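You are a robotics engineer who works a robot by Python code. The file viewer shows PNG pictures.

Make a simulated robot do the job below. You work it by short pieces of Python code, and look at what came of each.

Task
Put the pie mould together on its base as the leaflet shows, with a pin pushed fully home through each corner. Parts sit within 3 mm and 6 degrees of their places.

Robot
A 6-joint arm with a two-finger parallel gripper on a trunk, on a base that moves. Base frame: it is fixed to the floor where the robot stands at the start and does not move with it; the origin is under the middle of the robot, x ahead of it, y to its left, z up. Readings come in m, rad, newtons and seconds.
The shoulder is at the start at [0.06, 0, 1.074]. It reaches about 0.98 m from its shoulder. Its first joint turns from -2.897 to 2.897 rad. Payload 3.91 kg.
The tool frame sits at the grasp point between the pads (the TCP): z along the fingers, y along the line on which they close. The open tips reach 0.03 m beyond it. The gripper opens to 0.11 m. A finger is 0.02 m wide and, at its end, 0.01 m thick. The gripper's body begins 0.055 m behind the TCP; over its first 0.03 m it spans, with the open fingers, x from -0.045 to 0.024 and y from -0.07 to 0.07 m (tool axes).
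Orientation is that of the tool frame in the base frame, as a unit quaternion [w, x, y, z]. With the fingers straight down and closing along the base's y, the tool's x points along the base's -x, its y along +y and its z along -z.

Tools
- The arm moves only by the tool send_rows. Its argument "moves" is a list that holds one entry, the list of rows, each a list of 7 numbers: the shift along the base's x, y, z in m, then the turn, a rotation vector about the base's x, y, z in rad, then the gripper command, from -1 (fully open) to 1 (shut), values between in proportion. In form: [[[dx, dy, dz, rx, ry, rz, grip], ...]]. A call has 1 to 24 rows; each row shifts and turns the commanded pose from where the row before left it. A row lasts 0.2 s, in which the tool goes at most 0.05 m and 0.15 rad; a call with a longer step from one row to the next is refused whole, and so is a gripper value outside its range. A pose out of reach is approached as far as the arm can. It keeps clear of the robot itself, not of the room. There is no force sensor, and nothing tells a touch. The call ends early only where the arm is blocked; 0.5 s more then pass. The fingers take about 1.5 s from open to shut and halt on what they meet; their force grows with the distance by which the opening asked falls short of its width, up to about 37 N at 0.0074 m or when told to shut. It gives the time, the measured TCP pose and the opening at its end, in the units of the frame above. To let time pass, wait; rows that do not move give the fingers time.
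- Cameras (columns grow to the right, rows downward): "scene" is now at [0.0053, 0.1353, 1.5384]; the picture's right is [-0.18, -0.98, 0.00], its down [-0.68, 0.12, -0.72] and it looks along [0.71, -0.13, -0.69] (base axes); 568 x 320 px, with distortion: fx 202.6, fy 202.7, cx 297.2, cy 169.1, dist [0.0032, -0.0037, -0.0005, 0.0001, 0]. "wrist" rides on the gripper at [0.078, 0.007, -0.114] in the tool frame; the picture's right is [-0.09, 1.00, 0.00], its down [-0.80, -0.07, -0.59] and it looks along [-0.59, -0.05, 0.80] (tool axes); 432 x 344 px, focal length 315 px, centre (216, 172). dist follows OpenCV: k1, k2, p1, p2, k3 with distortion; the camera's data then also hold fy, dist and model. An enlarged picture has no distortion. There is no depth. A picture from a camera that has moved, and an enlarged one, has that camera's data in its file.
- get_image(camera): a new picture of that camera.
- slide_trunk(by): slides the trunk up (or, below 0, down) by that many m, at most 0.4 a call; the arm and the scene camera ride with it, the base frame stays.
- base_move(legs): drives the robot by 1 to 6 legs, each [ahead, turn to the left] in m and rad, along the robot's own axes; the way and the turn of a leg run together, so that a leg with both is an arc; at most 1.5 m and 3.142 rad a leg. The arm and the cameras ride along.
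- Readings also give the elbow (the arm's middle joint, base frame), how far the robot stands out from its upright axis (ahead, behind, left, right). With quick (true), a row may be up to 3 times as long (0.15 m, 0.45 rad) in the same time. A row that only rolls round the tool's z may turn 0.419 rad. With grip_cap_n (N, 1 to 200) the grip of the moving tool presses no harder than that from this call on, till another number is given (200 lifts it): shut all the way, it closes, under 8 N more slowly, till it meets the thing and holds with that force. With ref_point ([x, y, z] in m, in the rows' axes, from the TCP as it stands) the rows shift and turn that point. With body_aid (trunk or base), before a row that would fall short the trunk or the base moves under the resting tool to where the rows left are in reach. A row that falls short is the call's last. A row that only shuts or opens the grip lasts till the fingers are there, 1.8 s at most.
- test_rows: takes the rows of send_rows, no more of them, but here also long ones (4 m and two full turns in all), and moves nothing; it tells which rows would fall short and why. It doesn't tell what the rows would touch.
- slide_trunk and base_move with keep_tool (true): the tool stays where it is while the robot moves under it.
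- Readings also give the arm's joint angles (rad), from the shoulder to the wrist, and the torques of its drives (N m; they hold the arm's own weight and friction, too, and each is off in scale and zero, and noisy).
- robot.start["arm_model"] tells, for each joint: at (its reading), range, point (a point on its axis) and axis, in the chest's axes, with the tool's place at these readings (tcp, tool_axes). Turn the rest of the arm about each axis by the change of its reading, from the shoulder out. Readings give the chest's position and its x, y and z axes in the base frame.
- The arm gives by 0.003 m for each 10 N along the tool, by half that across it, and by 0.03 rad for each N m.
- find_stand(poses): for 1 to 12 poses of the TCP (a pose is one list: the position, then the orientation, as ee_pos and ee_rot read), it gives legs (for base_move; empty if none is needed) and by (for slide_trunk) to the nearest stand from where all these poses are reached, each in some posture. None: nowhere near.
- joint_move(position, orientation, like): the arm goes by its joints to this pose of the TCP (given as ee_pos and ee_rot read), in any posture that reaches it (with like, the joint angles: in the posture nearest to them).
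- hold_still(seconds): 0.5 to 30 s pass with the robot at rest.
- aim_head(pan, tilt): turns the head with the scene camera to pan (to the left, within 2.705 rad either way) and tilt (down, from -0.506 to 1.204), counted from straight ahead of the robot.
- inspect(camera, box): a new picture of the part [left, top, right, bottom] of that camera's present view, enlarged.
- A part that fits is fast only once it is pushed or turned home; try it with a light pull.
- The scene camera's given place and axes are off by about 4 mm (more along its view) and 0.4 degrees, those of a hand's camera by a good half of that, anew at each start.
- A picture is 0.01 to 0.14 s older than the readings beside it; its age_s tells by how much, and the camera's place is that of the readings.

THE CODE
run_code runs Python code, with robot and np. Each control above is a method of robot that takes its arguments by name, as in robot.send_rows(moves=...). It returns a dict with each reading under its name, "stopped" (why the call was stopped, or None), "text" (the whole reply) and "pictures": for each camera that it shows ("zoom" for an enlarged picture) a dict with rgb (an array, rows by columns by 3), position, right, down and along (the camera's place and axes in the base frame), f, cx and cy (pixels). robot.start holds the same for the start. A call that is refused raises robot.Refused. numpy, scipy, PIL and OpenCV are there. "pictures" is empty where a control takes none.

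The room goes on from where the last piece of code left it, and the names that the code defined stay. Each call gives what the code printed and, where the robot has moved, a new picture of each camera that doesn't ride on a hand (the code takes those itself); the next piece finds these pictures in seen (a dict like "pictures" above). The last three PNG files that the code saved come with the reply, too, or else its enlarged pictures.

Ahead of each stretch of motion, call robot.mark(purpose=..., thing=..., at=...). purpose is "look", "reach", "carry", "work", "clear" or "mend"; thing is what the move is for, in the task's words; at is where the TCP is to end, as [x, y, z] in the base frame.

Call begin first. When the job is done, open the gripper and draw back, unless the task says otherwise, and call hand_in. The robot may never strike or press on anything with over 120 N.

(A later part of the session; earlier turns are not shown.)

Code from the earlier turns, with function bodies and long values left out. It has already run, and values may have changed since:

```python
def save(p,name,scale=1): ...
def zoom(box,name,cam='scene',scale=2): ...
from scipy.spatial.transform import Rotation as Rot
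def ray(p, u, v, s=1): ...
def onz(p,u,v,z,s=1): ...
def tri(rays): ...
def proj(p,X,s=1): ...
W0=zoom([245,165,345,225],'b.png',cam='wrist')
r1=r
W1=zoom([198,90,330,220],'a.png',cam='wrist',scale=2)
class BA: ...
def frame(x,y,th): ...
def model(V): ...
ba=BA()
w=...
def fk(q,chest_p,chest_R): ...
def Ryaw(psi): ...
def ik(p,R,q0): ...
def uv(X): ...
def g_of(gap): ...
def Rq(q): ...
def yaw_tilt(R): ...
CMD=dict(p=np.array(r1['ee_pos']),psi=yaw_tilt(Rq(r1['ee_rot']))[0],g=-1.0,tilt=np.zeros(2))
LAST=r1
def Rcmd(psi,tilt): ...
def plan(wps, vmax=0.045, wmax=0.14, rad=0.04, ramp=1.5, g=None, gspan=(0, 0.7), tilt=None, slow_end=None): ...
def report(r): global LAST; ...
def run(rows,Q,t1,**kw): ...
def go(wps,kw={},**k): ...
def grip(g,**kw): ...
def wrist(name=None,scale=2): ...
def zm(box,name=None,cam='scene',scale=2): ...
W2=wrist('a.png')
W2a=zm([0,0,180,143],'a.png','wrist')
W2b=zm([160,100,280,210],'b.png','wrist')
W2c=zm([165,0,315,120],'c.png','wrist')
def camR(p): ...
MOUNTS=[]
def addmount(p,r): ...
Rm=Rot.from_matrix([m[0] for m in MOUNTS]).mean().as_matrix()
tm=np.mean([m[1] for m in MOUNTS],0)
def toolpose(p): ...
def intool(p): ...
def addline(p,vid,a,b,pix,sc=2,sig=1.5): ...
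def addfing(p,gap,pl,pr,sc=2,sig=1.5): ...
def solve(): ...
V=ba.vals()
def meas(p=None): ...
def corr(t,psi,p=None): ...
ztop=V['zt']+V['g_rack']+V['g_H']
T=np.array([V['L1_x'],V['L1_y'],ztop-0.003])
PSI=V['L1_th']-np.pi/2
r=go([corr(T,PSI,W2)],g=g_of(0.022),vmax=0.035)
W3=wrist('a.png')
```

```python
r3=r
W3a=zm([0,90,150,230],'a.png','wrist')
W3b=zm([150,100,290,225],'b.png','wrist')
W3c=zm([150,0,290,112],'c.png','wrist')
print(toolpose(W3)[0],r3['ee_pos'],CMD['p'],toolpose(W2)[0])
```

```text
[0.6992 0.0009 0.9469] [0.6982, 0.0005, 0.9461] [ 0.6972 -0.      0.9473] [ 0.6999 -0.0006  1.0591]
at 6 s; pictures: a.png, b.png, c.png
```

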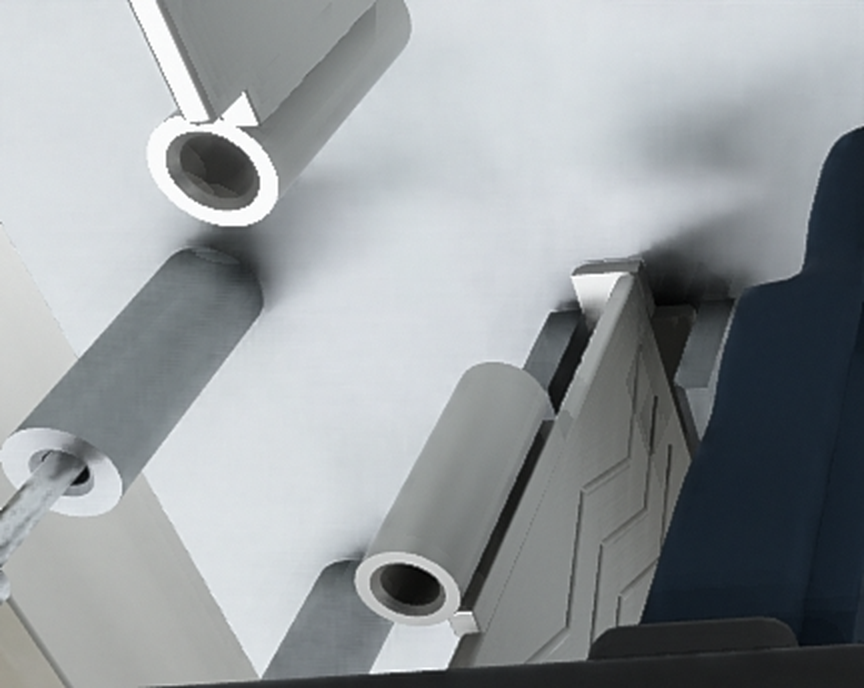

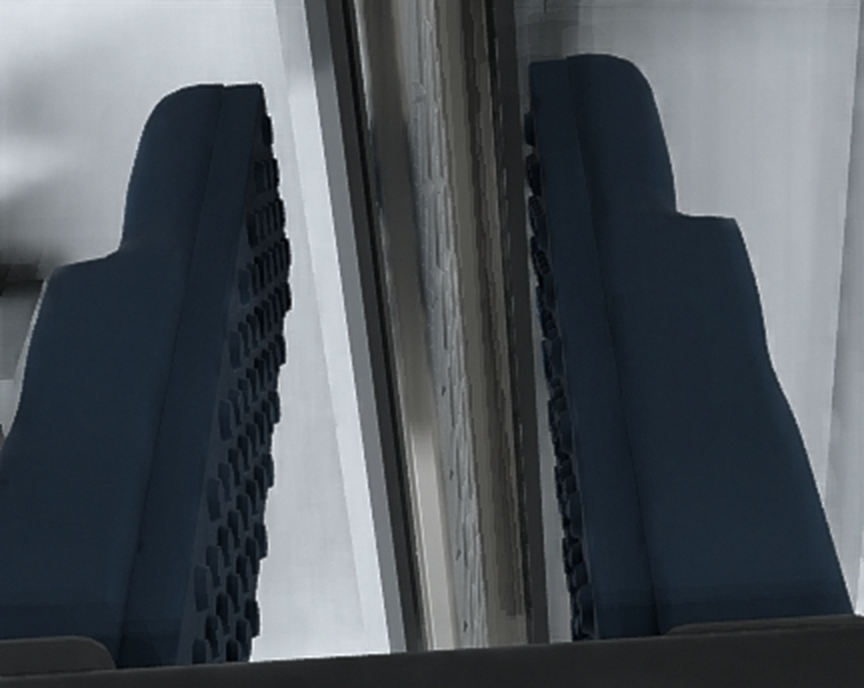

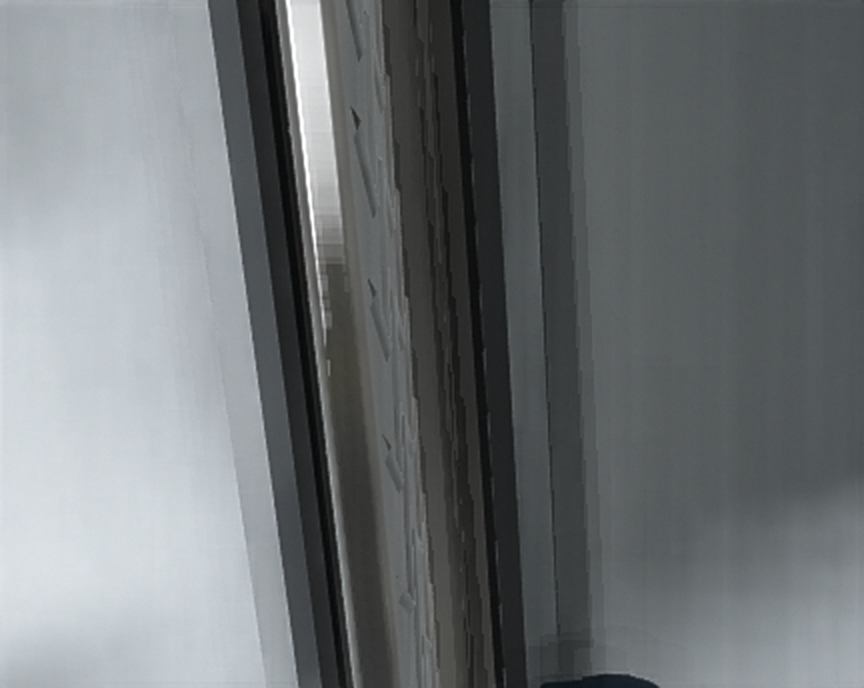

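```python
ba.view('W3','wrist',sp=0.0006)
ba.add(W3a,'W3',dict(E1kr=(213,171),E2kl=(408,589),h3=(62,472),E1tr=(202,121)))
addline(W3c,'W3','L1tl','L1tr',[(306,0),(377,688)],sig=3); addline(W3b,'W3','L1tl','L1tr',[(436,640)],sig=3);addline(W3a,'W3','E1tl','E1tr',[(144,0)],sig=2)
addfing(W3b,0.0222,(262,85),(531,61),sig=2)
V,P=solve(); ba.show(['W2','W3'])
def truetool(p,vid):
    V=ba.vals(); t,R=toolpose(p)
    return t+np.array([V[f'{vid}_t{a}'] for a in 'xyz']), Rot.from_rotvec([V[f'{vid}_r{a}'] for a in 'xyz']).as_matrix()@R
t,R=truetool(W3,'W3'); print(t)
for k in ['L1tl','L1tr','L1kl','L1kr']: print(k,R.T@(P[k]-t))
```

```text
S0 rms 1.08 {}
S0 rms 1.05 {}
S0 rms 0.76 {}
S0 rms 0.86 {}
S1 rms 0.92 {'L1tl': [3.1, -1.4]}
S1 rms 0.81 {}
W1 rms 0.90 {}
W0 rms 0.37 {}
S0 rms 0.82 {}
S0 rms 1.27 {}
S1 rms 1.00 {}
S1 rms 1.33 {}
W2 rms 1.66 {'E2tl': [-1.7, -4.3]}
W2 rms 1.98 {'L1kr': [-0.6, 3.5]}
W3 rms 0.80 {}
extra [[0.2, 1.1], [0.8, -0.9], [-0.5], [-0.2, -0.4, 0.2, 0.0], [0.6, -0.6, -0.1, 0.5], [-0.5, -0.6], [1.4], [0.5], [-0.2, -0.6, -0.1, 1.0]]
scene_tx=0.0019±0.0016; scene_rx=0.0033±0.0019; scene_ty=-0.0010±0.0018; scene_ry=0.0000±0.0018; scene_tz=0.0056±0.0021; scene_rz=0.0003±0.0014; wrist_tx=-0.0001±0.0003; wrist_rx=-0.0016±0.0017; wrist_ty=-0.0015±0.0009; wrist_ry=0.0027±0.0015; wrist_tz=0.0014±0.0011; wrist_rz=-0.0026±0.0017; f_x=0.0093±0.0008; f_z=0.0296±0.0009; f_y=0.0010±0.0002
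zt=0.8610±0.0016; g_rack=0.0060±0.0005; g_rw=0.1389±0.0004; g_rd=0.2487±0.0010; g_hu=0.0257±0.0006; g_hv=0.0002±0.0003; g_hs=0.0601±0.0002; g_hh=0.0438±0.0008; g_H=0.0814±0.0008; g_Lk=0.1260±0.0003; g_Ek=0.0460±0.0001; g_gap=0.0068±0.0001; g_off=0.0042±0.0001; g_Lkz=0.0422±0.0009; g_Ekz=0.0762±0.0008; g_bt=0.0039±0.0009; g_bu=0.0644±0.0003; g_ku=0.0458±0.0002; g_pu=0.0314±0.0002; g_kh=0.0070±0.0004; g_ph=0.0047±0.0004
R_x=0.5497±0.0008; R_y=-0.0242±0.0006; R_th=0.1583±0.0020; B_x=0.5922±0.0013; B_y=0.3066±0.0012; B_th=0.1595±0.0020
L1_x=0.6999±0.0004; L1_y=-0.0000±0.0006; L1_th=0.1559±0.0018; L1_lean=-0.0012±0.0028; L2_x=0.7640±0.0005; L2_y=0.0102±0.0007; L2_th=0.1581±0.0025; L2_lean=-0.0010±0.0029; E1_x=0.6246±0.0005; E1_y=0.0589±0.0007; E1_th=0.1545±0.0034; E1_lean=0.0001±0.0030; E2_x=0.6466±0.0005; E2_y=-0.0795±0.0005; E2_th=0.1552±0.0033; E2_lean=0.0002±0.0030
W2_tx=0.0001±0.0003; W2_rx=-0.0002±0.0005; W2_ty=-0.0001±0.0003; W2_ry=0.0000±0.0005; W2_tz=0.0002±0.0003; W2_rz=-0.0002±0.0005; W3_tx=-0.0002±0.0004; W3_rx=0.0001±0.0005; W3_ty=0.0002±0.0004; W3_ry=-0.0001±0.0005; W3_tz=-0.0002±0.0004; W3_rz=0.0002±0.0005
[0.699  0.001  0.9466]
L1tl [ 0.118   0.0007 -0.0018]
L1tr [-0.1204  0.0006 -0.0018]
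L1kl [ 0.1248 -0.0033  0.0374]
L1kr [-0.1272 -0.0034  0.0375]
at 6 s; pictures: none, as the robot has not moved
```

```python
r=grip(1.0)
W4=wrist('a.png'); addmount(W4,r); r4=r
W4c=zm([150,0,290,112],'b.png','wrist')
S4=zm([290,150,360,200],'c.png')
print(toolpose(W4)[0])
```

```text
t 6.8 stopped None pos [0.6984 0.0006 0.9459] err mm [ 1.2  0.6 -1.4] yaw -1.4123 err 0.0037 tilt [-0.0015  0.0013] gap 0.0027 tq [0.29, -21.12, 0.08, -6.23, -0.07, 0.05, 0.15] chest z 1.0731
[0.6994 0.001  0.9466]
at 7 s; pictures: scene, a.png, b.png, c.png
```

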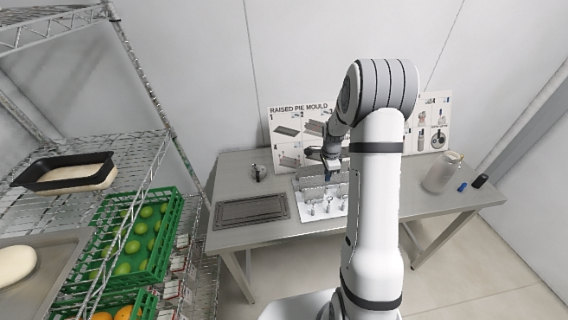

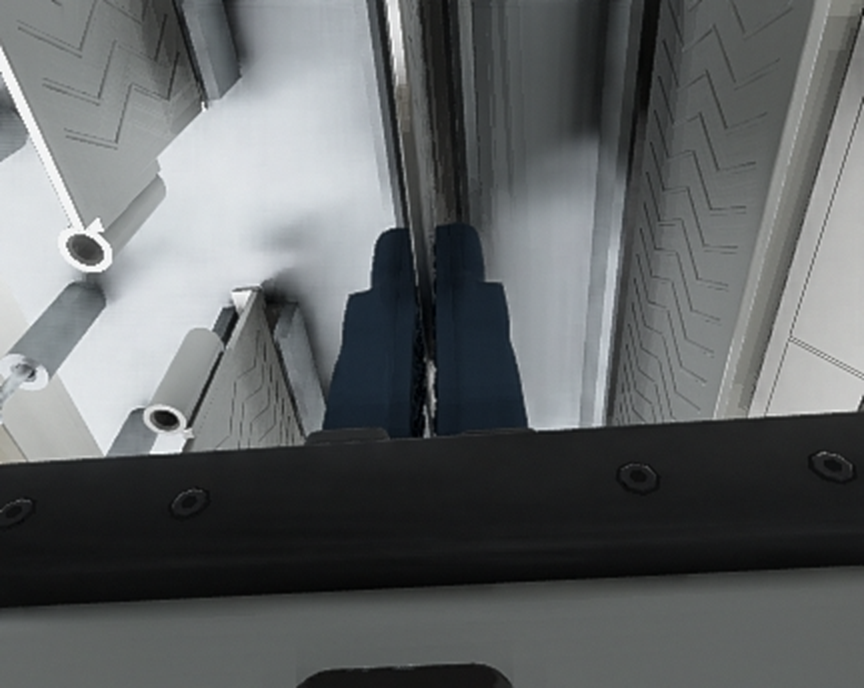

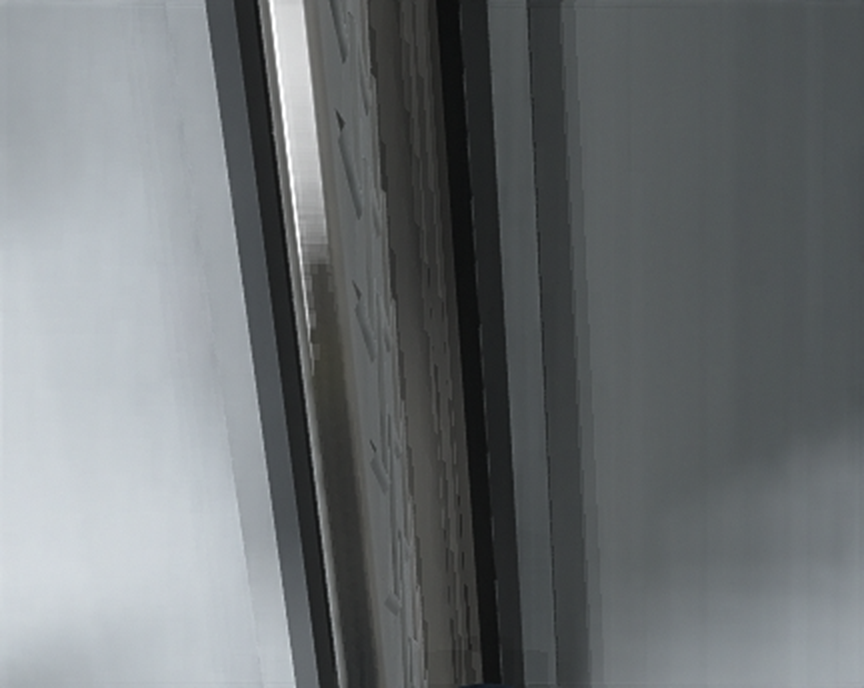

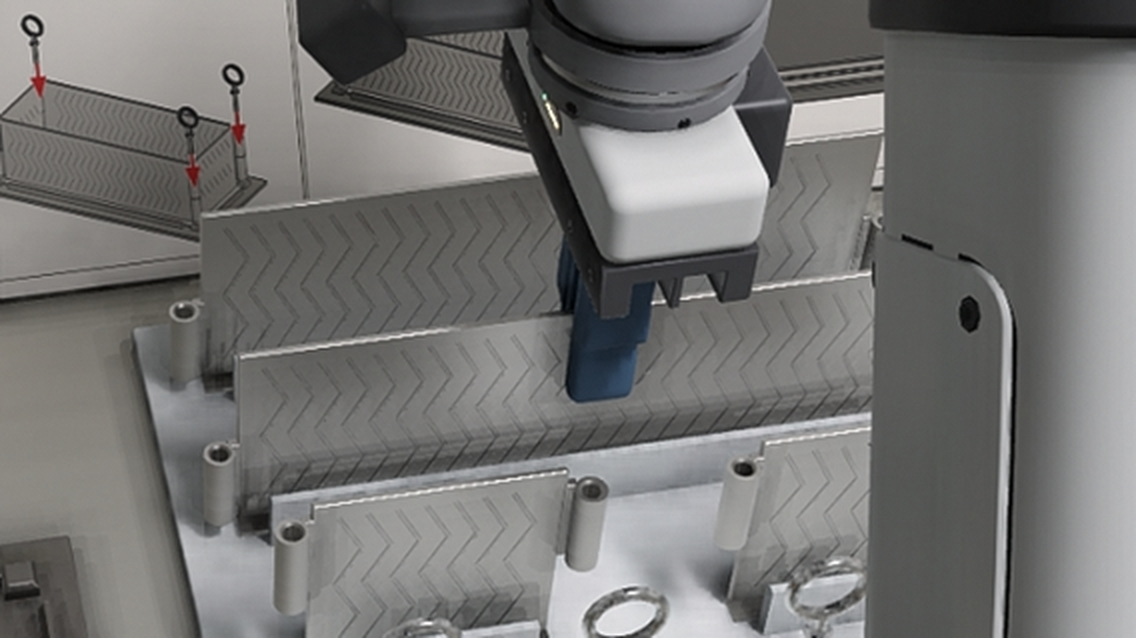

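```python
def Bf(a,b,z=0): return frame(V['B_x'],V['B_y'],V['B_th'])(a,b,z)
hold=np.array([-0.0012,0,-0.0018])   # wall top centre in tool
def seat_pose(side,hold,dz=0):
    zb=V['zt']+V['g_bt']+V['g_H']
    d={'F':(V['g_Ek']-V['g_off'],0),'N':(-V['g_Ek']+V['g_off'],0),'L':(0,V['g_Lk']-V['g_off']),'R':(0,-V['g_Lk']+V['g_off'])}[side]
    return Bf(*d,zb+dz)
PSI=V['B_th']+np.pi/2
T=seat_pose('F',hold)-Ryaw(PSI)@hold; print(T)
off=np.array([0.0015,0.0008,-0.001])
p0=CMD['p'].copy(); a0=CMD['psi']
hov=T-off+[0,0,0.04]
wps=[(p0+[0,0,0.13],a0),(np.r_[hov[:2],p0[2]+0.125],PSI),(hov,PSI)]
rows,Q,t1=plan(wps,wmax=0.22,rad=[0.04,0.06],vmax=0.04)
print(len(rows)); print(np.round(Q,3)); print(robot.test_rows(moves=[rows])['text'])
robot.mark(purpose='carry',thing='first long wall',at=T.tolist())
try:
    r=run(rows,Q,t1)
    W5=wrist('a.png'); addmount(W5,r); r5=r
    S5=zm([205,150,310,235],'b.png')
except robot.Refused as e: print('refused',e)
```

```text
[0.6336 0.3121 0.9445]
20
[[ 0.697 -0.     0.947 -1.416]
 [ 0.697 -0.     0.959 -1.416]
 [ 0.697 -0.     0.993 -1.416]
 [ 0.697 -0.     1.032 -1.416]
 [ 0.695  0.011  1.068 -1.307]
 [ 0.69   0.032  1.076 -1.088]
 [ 0.686  0.054  1.076 -0.87 ]
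 [ 0.681  0.076  1.076 -0.651]
 [ 0.677  0.097  1.076 -0.432]
 [ 0.672  0.119  1.075 -0.214]
 [ 0.668  0.141  1.075  0.005]
 [ 0.663  0.162  1.075  0.224]
 [ 0.659  0.184  1.074  0.442]
 [ 0.654  0.205  1.074  0.661]
 [ 0.65   0.227  1.074  0.88 ]
 [ 0.645  0.249  1.073  1.098]
 [ 0.641  0.27   1.071  1.317]
 [ 0.636  0.292  1.062  1.536]
 [ 0.632  0.31   1.031  1.713]
 [ 0.632  0.311  0.997  1.73 ]
 [ 0.632  0.311  0.986  1.73 ]]
every row is in reach
refused row 5 steps farther than a row can; nothing moved
at 7 s; pictures: scene
```

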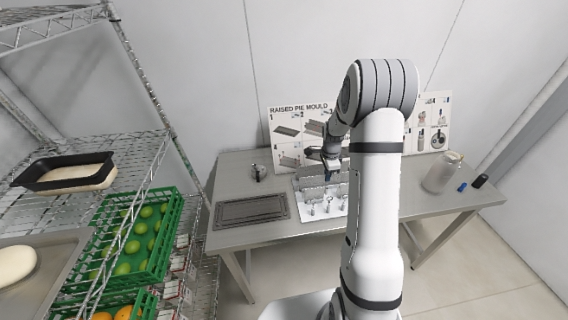

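```python
hov=T-off+[0,0,0.10]
wps=[(p0+[0,0,0.125],a0),(hov,PSI-0.30)]
rows,Q,t1=plan(wps,wmax=0.149,rad=[0.05],vmax=0.042,ramp=1.25)
print(len(rows)); print(np.round(Q[:8],3),np.round(Q[-3:],3))
robot.mark(purpose='carry',thing='first long wall',at=T.tolist())
r=run(rows,Q,t1)
W5=wrist('a.png'); addmount(W5,r); r5=r
S5=zm([205,130,310,235],'b.png')
```

```text
23
[[ 0.697 -0.     0.947 -1.416]
 [ 0.697 -0.     0.961 -1.416]
 [ 0.697 -0.     1.002 -1.416]
 [ 0.697  0.003  1.043 -1.391]
 [ 0.693  0.019  1.063 -1.246]
 [ 0.69   0.034  1.068 -1.1  ]
 [ 0.687  0.05   1.068 -0.954]
 [ 0.683  0.066  1.067 -0.808]] [[0.637 0.29  1.047 1.236]
 [0.633 0.306 1.046 1.382]
 [0.632 0.311 1.046 1.43 ]]
t 11.9 stopped None pos [0.6342 0.3124 1.0436] err mm [ 2.1  1.1 -1.9] yaw 1.4335 err 0.0032 tilt [0. 0.] gap 0.0027 tq [0.62, -20.65, -0.01, -8.93, 0.09, 0.18, 0.06] chest z 1.0731
at 12 s; pictures: scene, a.png, b.png
```

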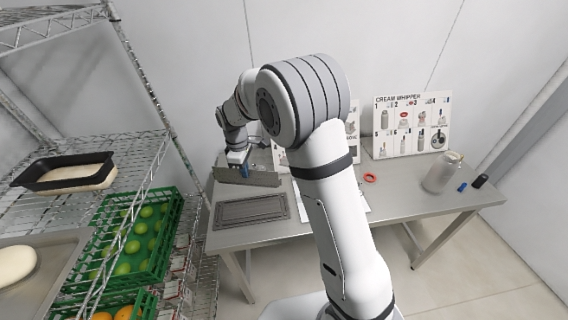

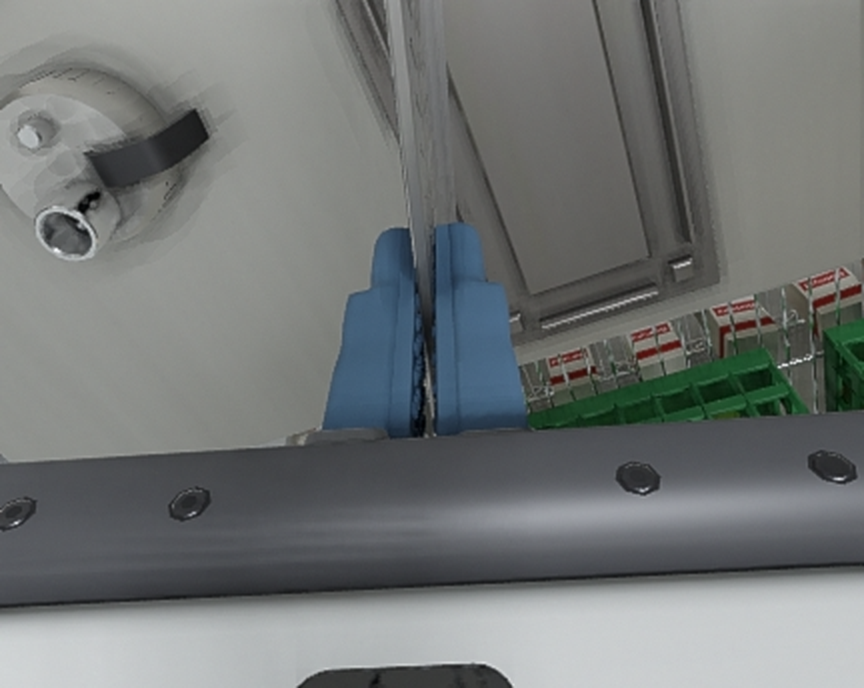

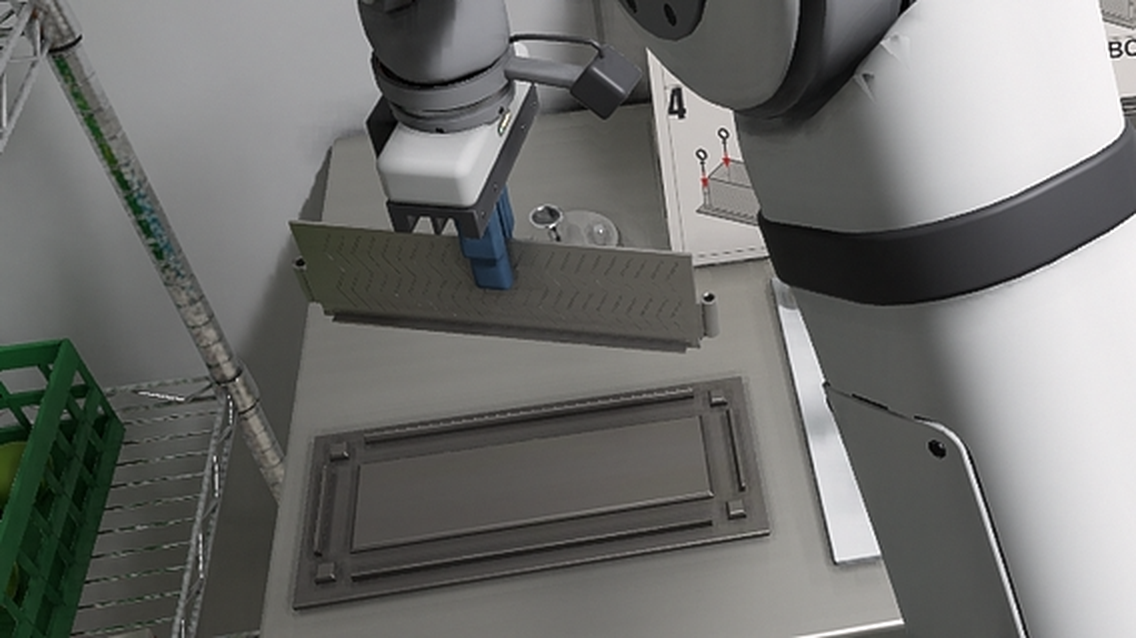

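```python
W5a=zm([245,85,370,185],'a.png','wrist')
S5a=zm([205,160,259,200],'b.png')
S5b=zm([243,165,297,202],'c.png')
```

```text
at 12 s; pictures: a.png, b.png, c.png
```

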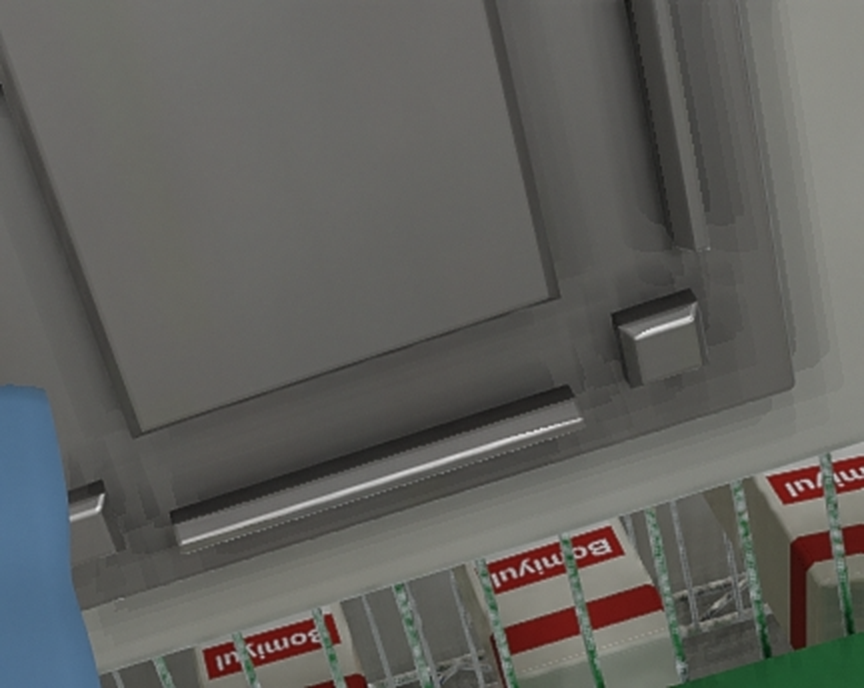

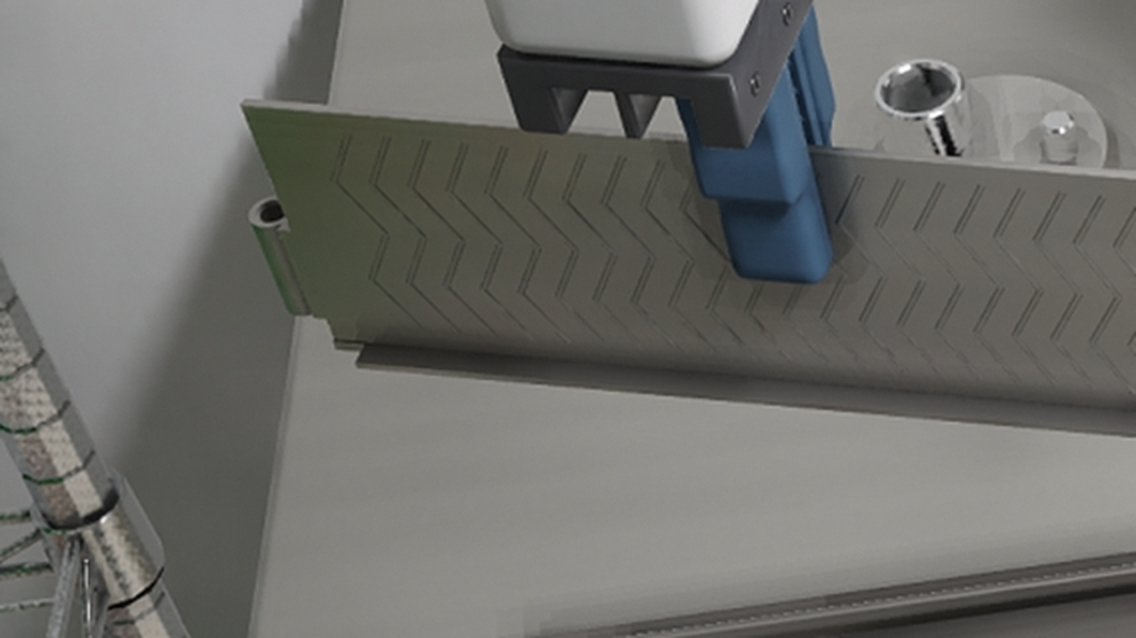

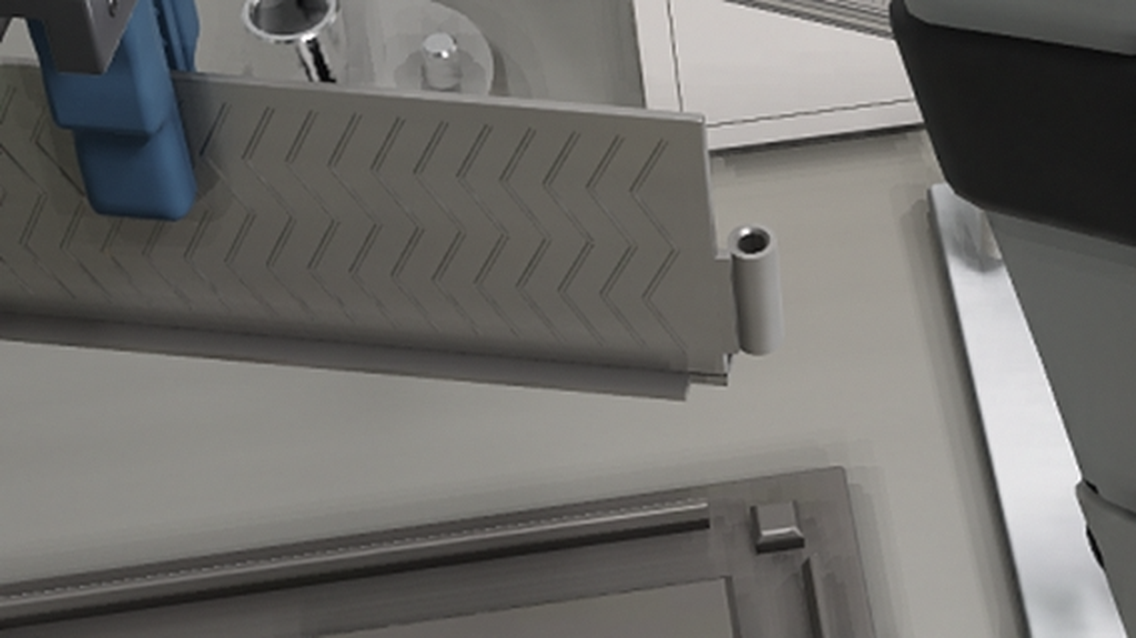

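```python
W5b=zm([160,0,290,104],'a.png','wrist')
W5c=zm([250,0,380,104],'b.png','wrist')
S5c=zm([210,188,294,234],'c.png')
```

```text
at 12 s; pictures: a.png, b.png, c.png
```

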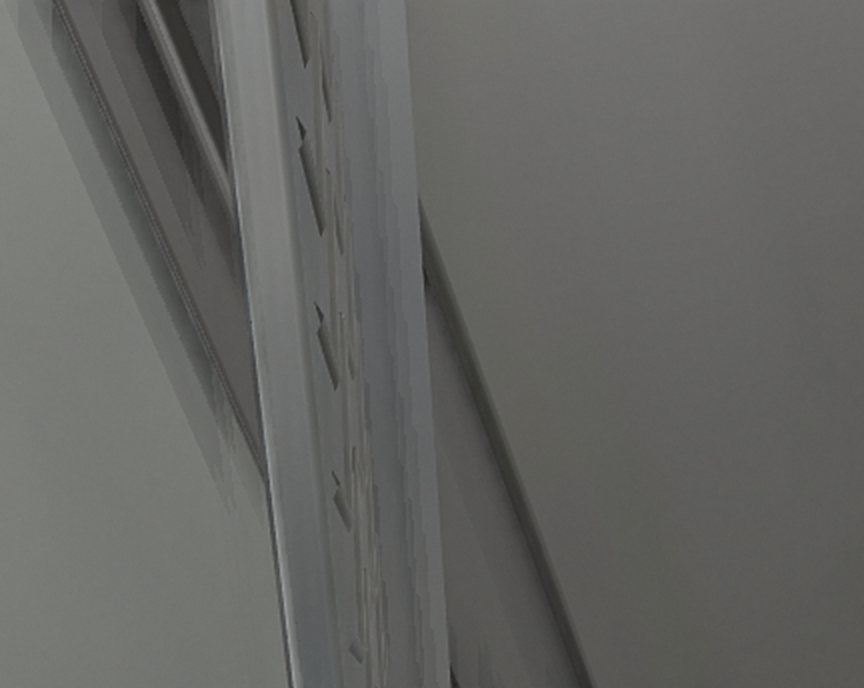

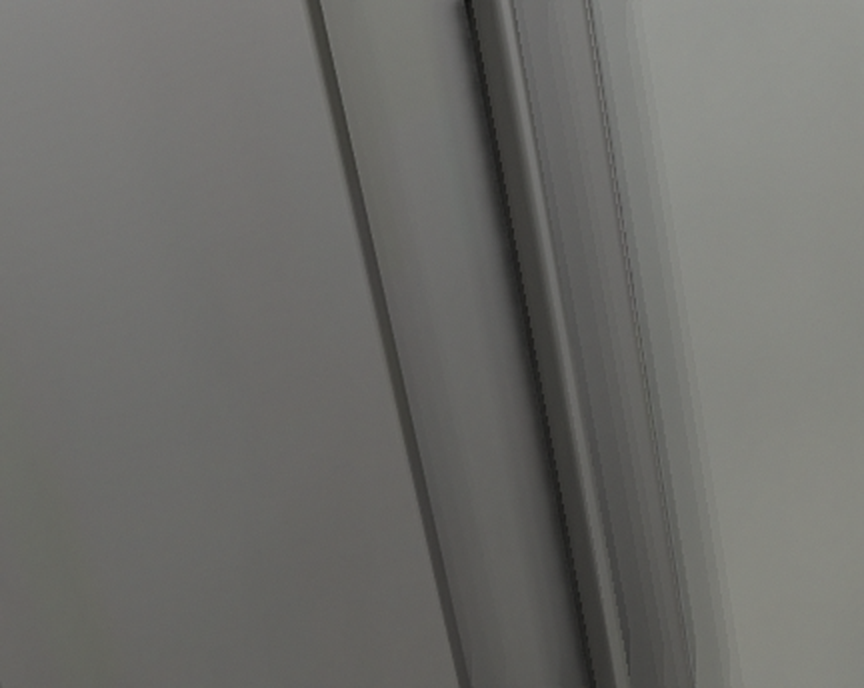

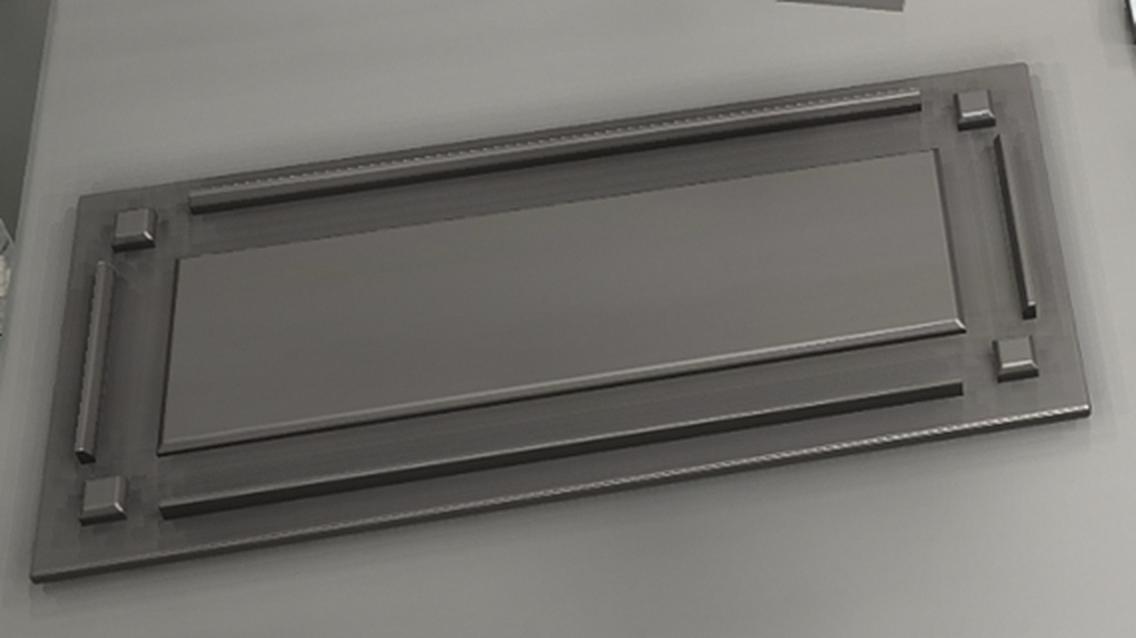

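```python
model0=model; HOOKS=[]
def model(V):
    P=model0(V)
    F=frame(V['B_x'],V['B_y'],V['B_th']); zb=V['zt']+V['g_bt']; D=V['g_Lk']-V['g_Ek']
    for nu,su in (('N',-1),('F',1)):
        for nv,sv in (('L',1),('R',-1)):
            P[f'lr{nu}{nv}']=F(su*V['g_ri'],sv*(V['g_rl']+D),zb)      # long rail inner bottom corner
            P[f'er{nu}{nv}']=F(su*V['g_rl'],sv*(V['g_ri']+D),zb)      # end rail inner bottom corner
            P[f'pb{nu}{nv}']=F(su*V['g_pb'],sv*(V['g_pb']+D),zb)
            for a,sa in (('n',-1),('f',1)):
                for b,sb in (('l',1),('r',-1)):
                    P[f'k{nu}{nv}{a}{b}']=F(su*V['g_ku']+sa*V['g_kb'],sv*(V['g_ku']+D)+sb*V['g_kb'],zb)
    for h in HOOKS: h(V,P)
    return P
for n,v,sg in [('g_ri',.0505,.01),('g_rl',.033,.01),('g_pb',.033,.01),('g_kb',.006,.01),('g_fw',.0075,.005),('g_fe',.007,.01)]: ba.par(n,v,sg)
def tooltrue(p,vid,V):
    t,R=toolpose(p)
    return t+np.array([V[f'{vid}_t{a}'] for a in 'xyz']), Rot.from_rotvec([V[f'{vid}_r{a}'] for a in 'xyz']).as_matrix()@R
def held_wall(name,k,hp,p,vid,out=-1):
    # wall points in hand; hp: hold parameter prefix; out: sign of tool y toward the knuckles
    t0,R0_=toolpose(p)
    def h(V,P):
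        t=t0+np.array([V[f'{vid}_t{a}'] for a in 'xyz']); R=Rot.from_rotvec([V[f'{vid}_r{a}'] for a in 'xyz']).as_matrix()@R0_
        Rh=Rot.from_rotvec([V[hp+'_rx'],V[hp+'_ry'],V[hp+'_rz']]).as_matrix(); o=np.array([V[hp+'_x'],V[hp+'_y'],V[hp+'_z']])
        G=lambda a,b,c: t+R@(o+Rh@np.array([a,b,c]))
        for sd,sg in (('p',1),('m',-1)):
            L=V[f'g_{k}k']
            P[f'{name}t{sd}']=G(sg*(L-V['g_gap']),0,0)
            P[f'{name}k{sd}']=G(sg*L,out*V['g_off'],V['g_H']-V[f'g_{k}kz'])
            P[f'{name}fi{sd}']=G(sg*(L-V['g_gap']-V['g_fe']),-out*V['g_fw'],V['g_H'])
            P[f'{name}fo{sd}']=G(sg*(L-V['g_gap']),out*V['g_fw'],V['g_H'])
            P[f'{name}b{sd}']=G(sg*(L-V['g_gap']),0,V['g_H'])
    HOOKS.append(h)
def holdpars(hp,x,z,sx=0.0006,sz=0.001):
    ba.par(hp+'_x',x,sx);ba.par(hp+'_y',0,.0002);ba.par(hp+'_z',z,sz);ba.par(hp+'_rx',0,.003);ba.par(hp+'_ry',0,.004);ba.par(hp+'_rz',0,.003)
holdpars('H1',-0.0012,-0.0018)
ba.view('W5','wrist',sp=0.0005); ba.view('S5','scene',sp=0.0005)
held_wall('a5','L','H1',W5,'W5')
ba.add(W5a,'W5',dict(pFL=(141,433),pNL=(549,297),kNL=(667,353),bNL=(795,385),erFL=(170,511),erNL=(569,385),kNLfr=(611,314),kNLnr=(691,289)),sig=2)
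addline(W5a,'W5','lrNL','lrNR',[(626,0),(672,245)],sig=2); addline(W5c,'W5','lrNL','lrNR',[(464,0),(590,688)],sig=2); addline(W5c,'W5','pNL','pNR',[(306,0),(457,688)],sig=2)
addline(W5b,'W5','pFL','pFR',[(420,195),(597,688)],sig=2)
addline(W5b,'W5','a5tp','a5tm',[(247,0),(324,688)],sig=3)
addline(W5b,'W5','a5fip','a5fim',[(405,0),(453,688)],sig=3)
ba.add(S5c,'S5',dict(lrFL=(190,214),lrFR=(921,111),pbNL=(157,457),pbNR=(965,333),kFLnl=(112,250),kFLnr=(154,245),kFRnl=(959,128),kFRnr=(995,124),kNLnl=(79,524),kNLnr=(125,518),kNRnl=(998,380),kNRnr=(1038,376),
   bFL=(79,197),bFR=(1026,63),bNL=(30,575),bNR=(1090,406),pFL=(179,260),pFR=(933,149)))
ba.add(S5a,'S5',dict(a5tm=(243,103),a5km=(268,211),a5fim=(358,367)),sig=2)
ba.add(S5b,'S5',dict(a5tp=(705,118),a5kp=(751,240),a5fip=(686,401),lrFR=(709,528),bFR=(844,467)),sig=2)
V,P=solve(); ba.show(['H1','W5','S5'])
```

```text
S0 rms 1.26 {}
S0 rms 1.06 {}
S0 rms 0.77 {}
S0 rms 0.92 {}
S1 rms 0.91 {'L1tl': [3.1, -1.2]}
S1 rms 0.72 {}
W1 rms 0.99 {}
W0 rms 0.90 {}
S0 rms 1.15 {}
S0 rms 1.36 {}
S1 rms 1.30 {}
S1 rms 1.46 {}
W2 rms 1.66 {'E2tl': [-1.8, -4.2]}
W2 rms 2.09 {'L1kr': [-0.7, 3.6]}
W3 rms 0.80 {}
W5 rms 2.43 {'erFL': [4.6, -1.5], 'erNL': [-5.0, -0.1]}
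S5 rms 1.62 {'lrFR': [4.5, -1.0], 'kNLnl': [3.5, 1.1]}
S5 rms 1.86 {}
S5 rms 2.43 {'lrFR': [5.0, -1.5]}
extra [[0.3, 1.1], [0.9, -1.0], [-0.4], [-0.2, -0.3, 0.2, -0.1], [0.7, -0.5, -0.2, 0.3], [-0.4, -0.6], [1.3], [0.6], [-0.2, -0.5, -0.1, 0.9], [0.3, 0.8], [-0.8, -0.7], [0.3, -1.0], [1.6, 0.5], [0.4, -0.3], [-0.4, -0.5]]
scene_tx=0.0014±0.0012; scene_rx=0.0027±0.0015; scene_ty=-0.0017±0.0014; scene_ry=0.0006±0.0014; scene_tz=0.0040±0.0012; scene_rz=0.0010±0.0010; wrist_tx=-0.0001±0.0002; wrist_rx=-0.0011±0.0016; wrist_ty=-0.0013±0.0007; wrist_ry=0.0026±0.0012; wrist_tz=0.0011±0.0008; wrist_rz=-0.0016±0.0014; f_x=0.0093±0.0005; f_z=0.0294±0.0009; f_y=0.0010±0.0002
zt=0.8627±0.0011; g_rack=0.0062±0.0005; g_rw=0.1391±0.0002; g_rd=0.2483±0.0007; g_hu=0.0269±0.0004; g_hv=-0.0002±0.0002; g_hs=0.0601±0.0001; g_hh=0.0421±0.0006; g_H=0.0797±0.0005; g_Lk=0.1262±0.0002; g_Ek=0.0461±0.0001; g_gap=0.0068±0.0001; g_off=0.0042±0.0001; g_Lkz=0.0404±0.0006; g_Ekz=0.0745±0.0005; g_bt=0.0033±0.0007; g_bu=0.0644±0.0002; g_ku=0.0461±0.0001; g_pu=0.0314±0.0001; g_kh=0.0065±0.0003; g_ph=0.0042±0.0003; g_ri=0.0504±0.0002; g_rl=0.0314±0.0003; g_pb=0.0334±0.0002; g_kb=0.0057±0.0001; g_fw=0.0074±0.0003; g_fe=0.0077±0.0004
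R_x=0.5485±0.0005; R_y=-0.0239±0.0004; R_th=0.1574±0.0016; B_x=0.5919±0.0005; B_y=0.3072±0.0005; B_th=0.1576±0.0014
L1_x=0.7000±0.0004; L1_y=-0.0000±0.0004; L1_th=0.1547±0.0016; L1_lean=-0.0013±0.0028; L2_x=0.7642±0.0005; L2_y=0.0101±0.0004; L2_th=0.1568±0.0022; L2_lean=-0.0010±0.0029; E1_x=0.6247±0.0004; E1_y=0.0590±0.0004; E1_th=0.1528±0.0030; E1_lean=0.0001±0.0030; E2_x=0.6465±0.0004; E2_y=-0.0796±0.0004; E2_th=0.1538±0.0031; E2_lean=0.0003±0.0030
H1_x=-0.0010±0.0004; H1_y=0.0001±0.0001; H1_z=-0.0015±0.0008; H1_rx=-0.0008±0.0030; H1_ry=-0.0013±0.0024; H1_rz=-0.0015±0.0021; W5_tx=-0.0002±0.0005; W5_rx=-0.0000±0.0005; W5_ty=-0.0001±0.0005; W5_ry=-0.0000±0.0005; W5_tz=-0.0002±0.0005; W5_rz=0.0001±0.0005; S5_tx=0.0000±0.0004; S5_rx=-0.0003±0.0005; S5_ty=-0.0002±0.0004; S5_ry=0.0000±0.0004; S5_tz=-0.0001±0.0004; S5_rz=0.0000±0.0004
at 12 s; pictures: none, as the robot has not moved
```

```python
ba.par('g_rl2',.031,.01)
def fixrail(V,P):
    F=frame(V['B_x'],V['B_y'],V['B_th']); zb=V['zt']+V['g_bt']; D=V['g_Lk']-V['g_Ek']
    for nu,su in (('N',-1),('F',1)):
        for nv,sv in (('L',1),('R',-1)): P[f'er{nu}{nv}']=F(su*V['g_rl2'],sv*(V['g_ri']+D),zb)
HOOKS.append(fixrail)
ba.solve(False); V=ba.vals(); P=model(V); ba.show(['B_','zt','g_bt','g_H','H1','g_r'])
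hold=np.array([V['H1_x'],V['H1_y'],V['H1_z']])
PSI=V['B_th']+np.pi/2+V['H1_rz']
T=seat_pose('F',hold)-Ryaw(PSI)@hold; print(T,PSI)
c,ps=corr(T+[0,0,0.013],PSI,W5)
r=go([(c+[0,0,0.03],ps),(c,ps)],vmax=0.03,rad=0.02)
W6=wrist('a.png'); addmount(W6,r); r6=r; print(toolpose(W6)[0],yaw_tilt(toolpose(W6)[1]))
S6a=zm([208,175,262,215],'b.png')
S6b=zm([243,170,297,210],'c.png')
```

```text
zt=0.8628±0.0012; g_rack=0.0062±0.0005; g_rw=0.1391±0.0002; g_rd=0.2482±0.0007; g_H=0.0797±0.0005; B_x=0.5918±0.0005; B_y=0.3071±0.0005; B_th=0.1577±0.0014; g_bt=0.0034±0.0007; g_ri=0.0504±0.0002; g_rl=0.0301±0.0003; H1_x=-0.0010±0.0004; H1_y=0.0001±0.0001; H1_z=-0.0014±0.0008; H1_rx=-0.0008±0.0030; H1_ry=-0.0010±0.0024; H1_rz=-0.0014±0.0021; g_rl2=0.0321±0.0002
[0.6334 0.3127 0.9444] 1.7270956634528227
5 rows
t 13.4 stopped None pos [0.6308 0.3119 0.9567] err mm [-0.1 -0.2 -2. ] yaw 1.7265 err 0.0012 tilt [-0.0015  0.0013] gap 0.0027 tq [0.14, -21.6, 0.04, -7.92, 0.05, -0.02, 0.08] chest z 1.0731
[0.6313 0.3133 0.9573] (np.float64(1.7265473024198823), array([0.0001, 0.0011]))
at 13 s; pictures: scene, a.png, b.png, c.png
```

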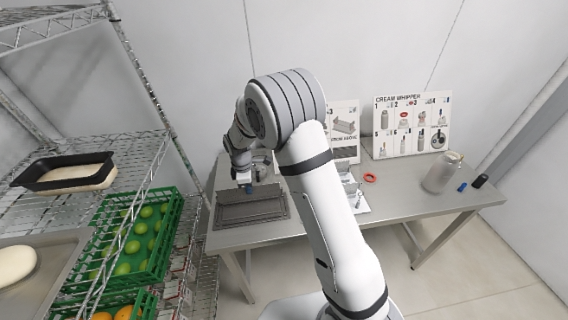

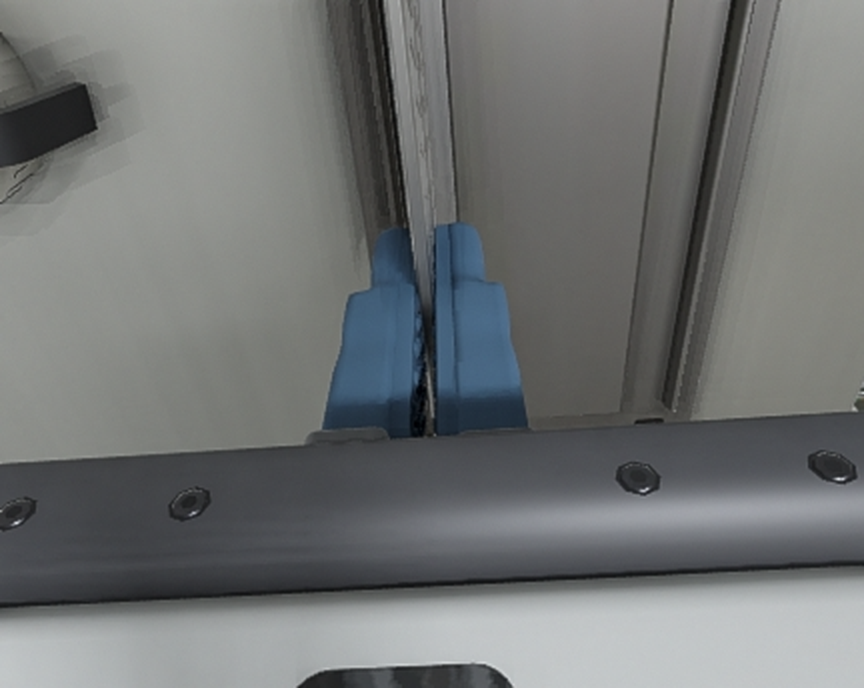

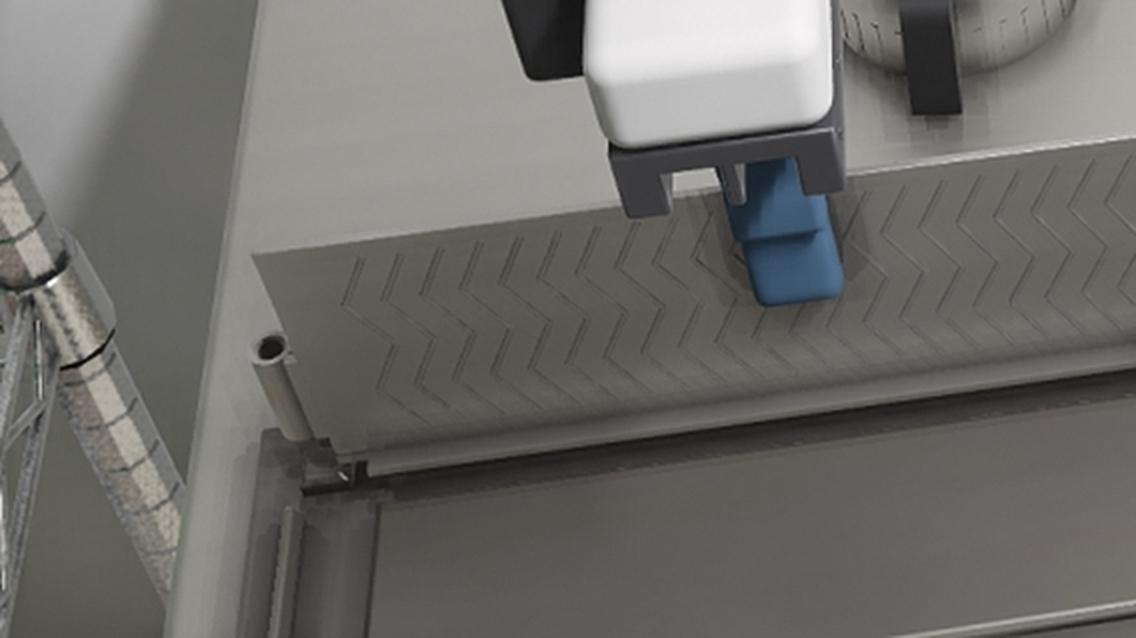

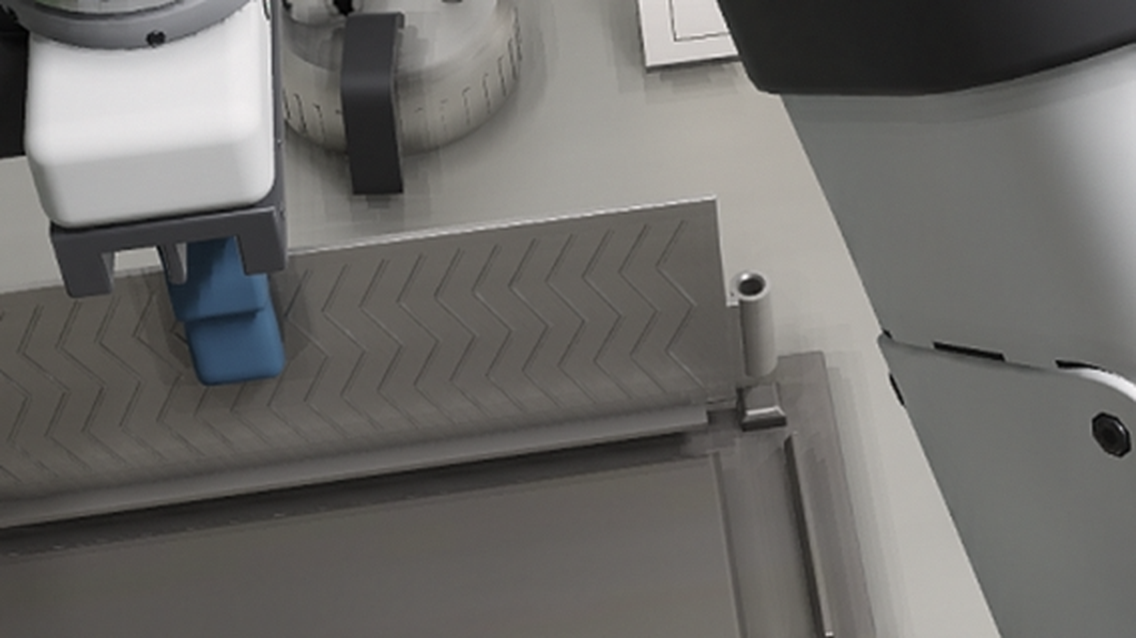

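```python
W6a=zm([150,0,290,112],'a.png','wrist')
W6b=zm([280,0,432,121],'b.png','wrist')
W6c=zm([260,110,400,222],'c.png','wrist')
```

```text
at 13 s; pictures: a.png, b.png, c.png
```

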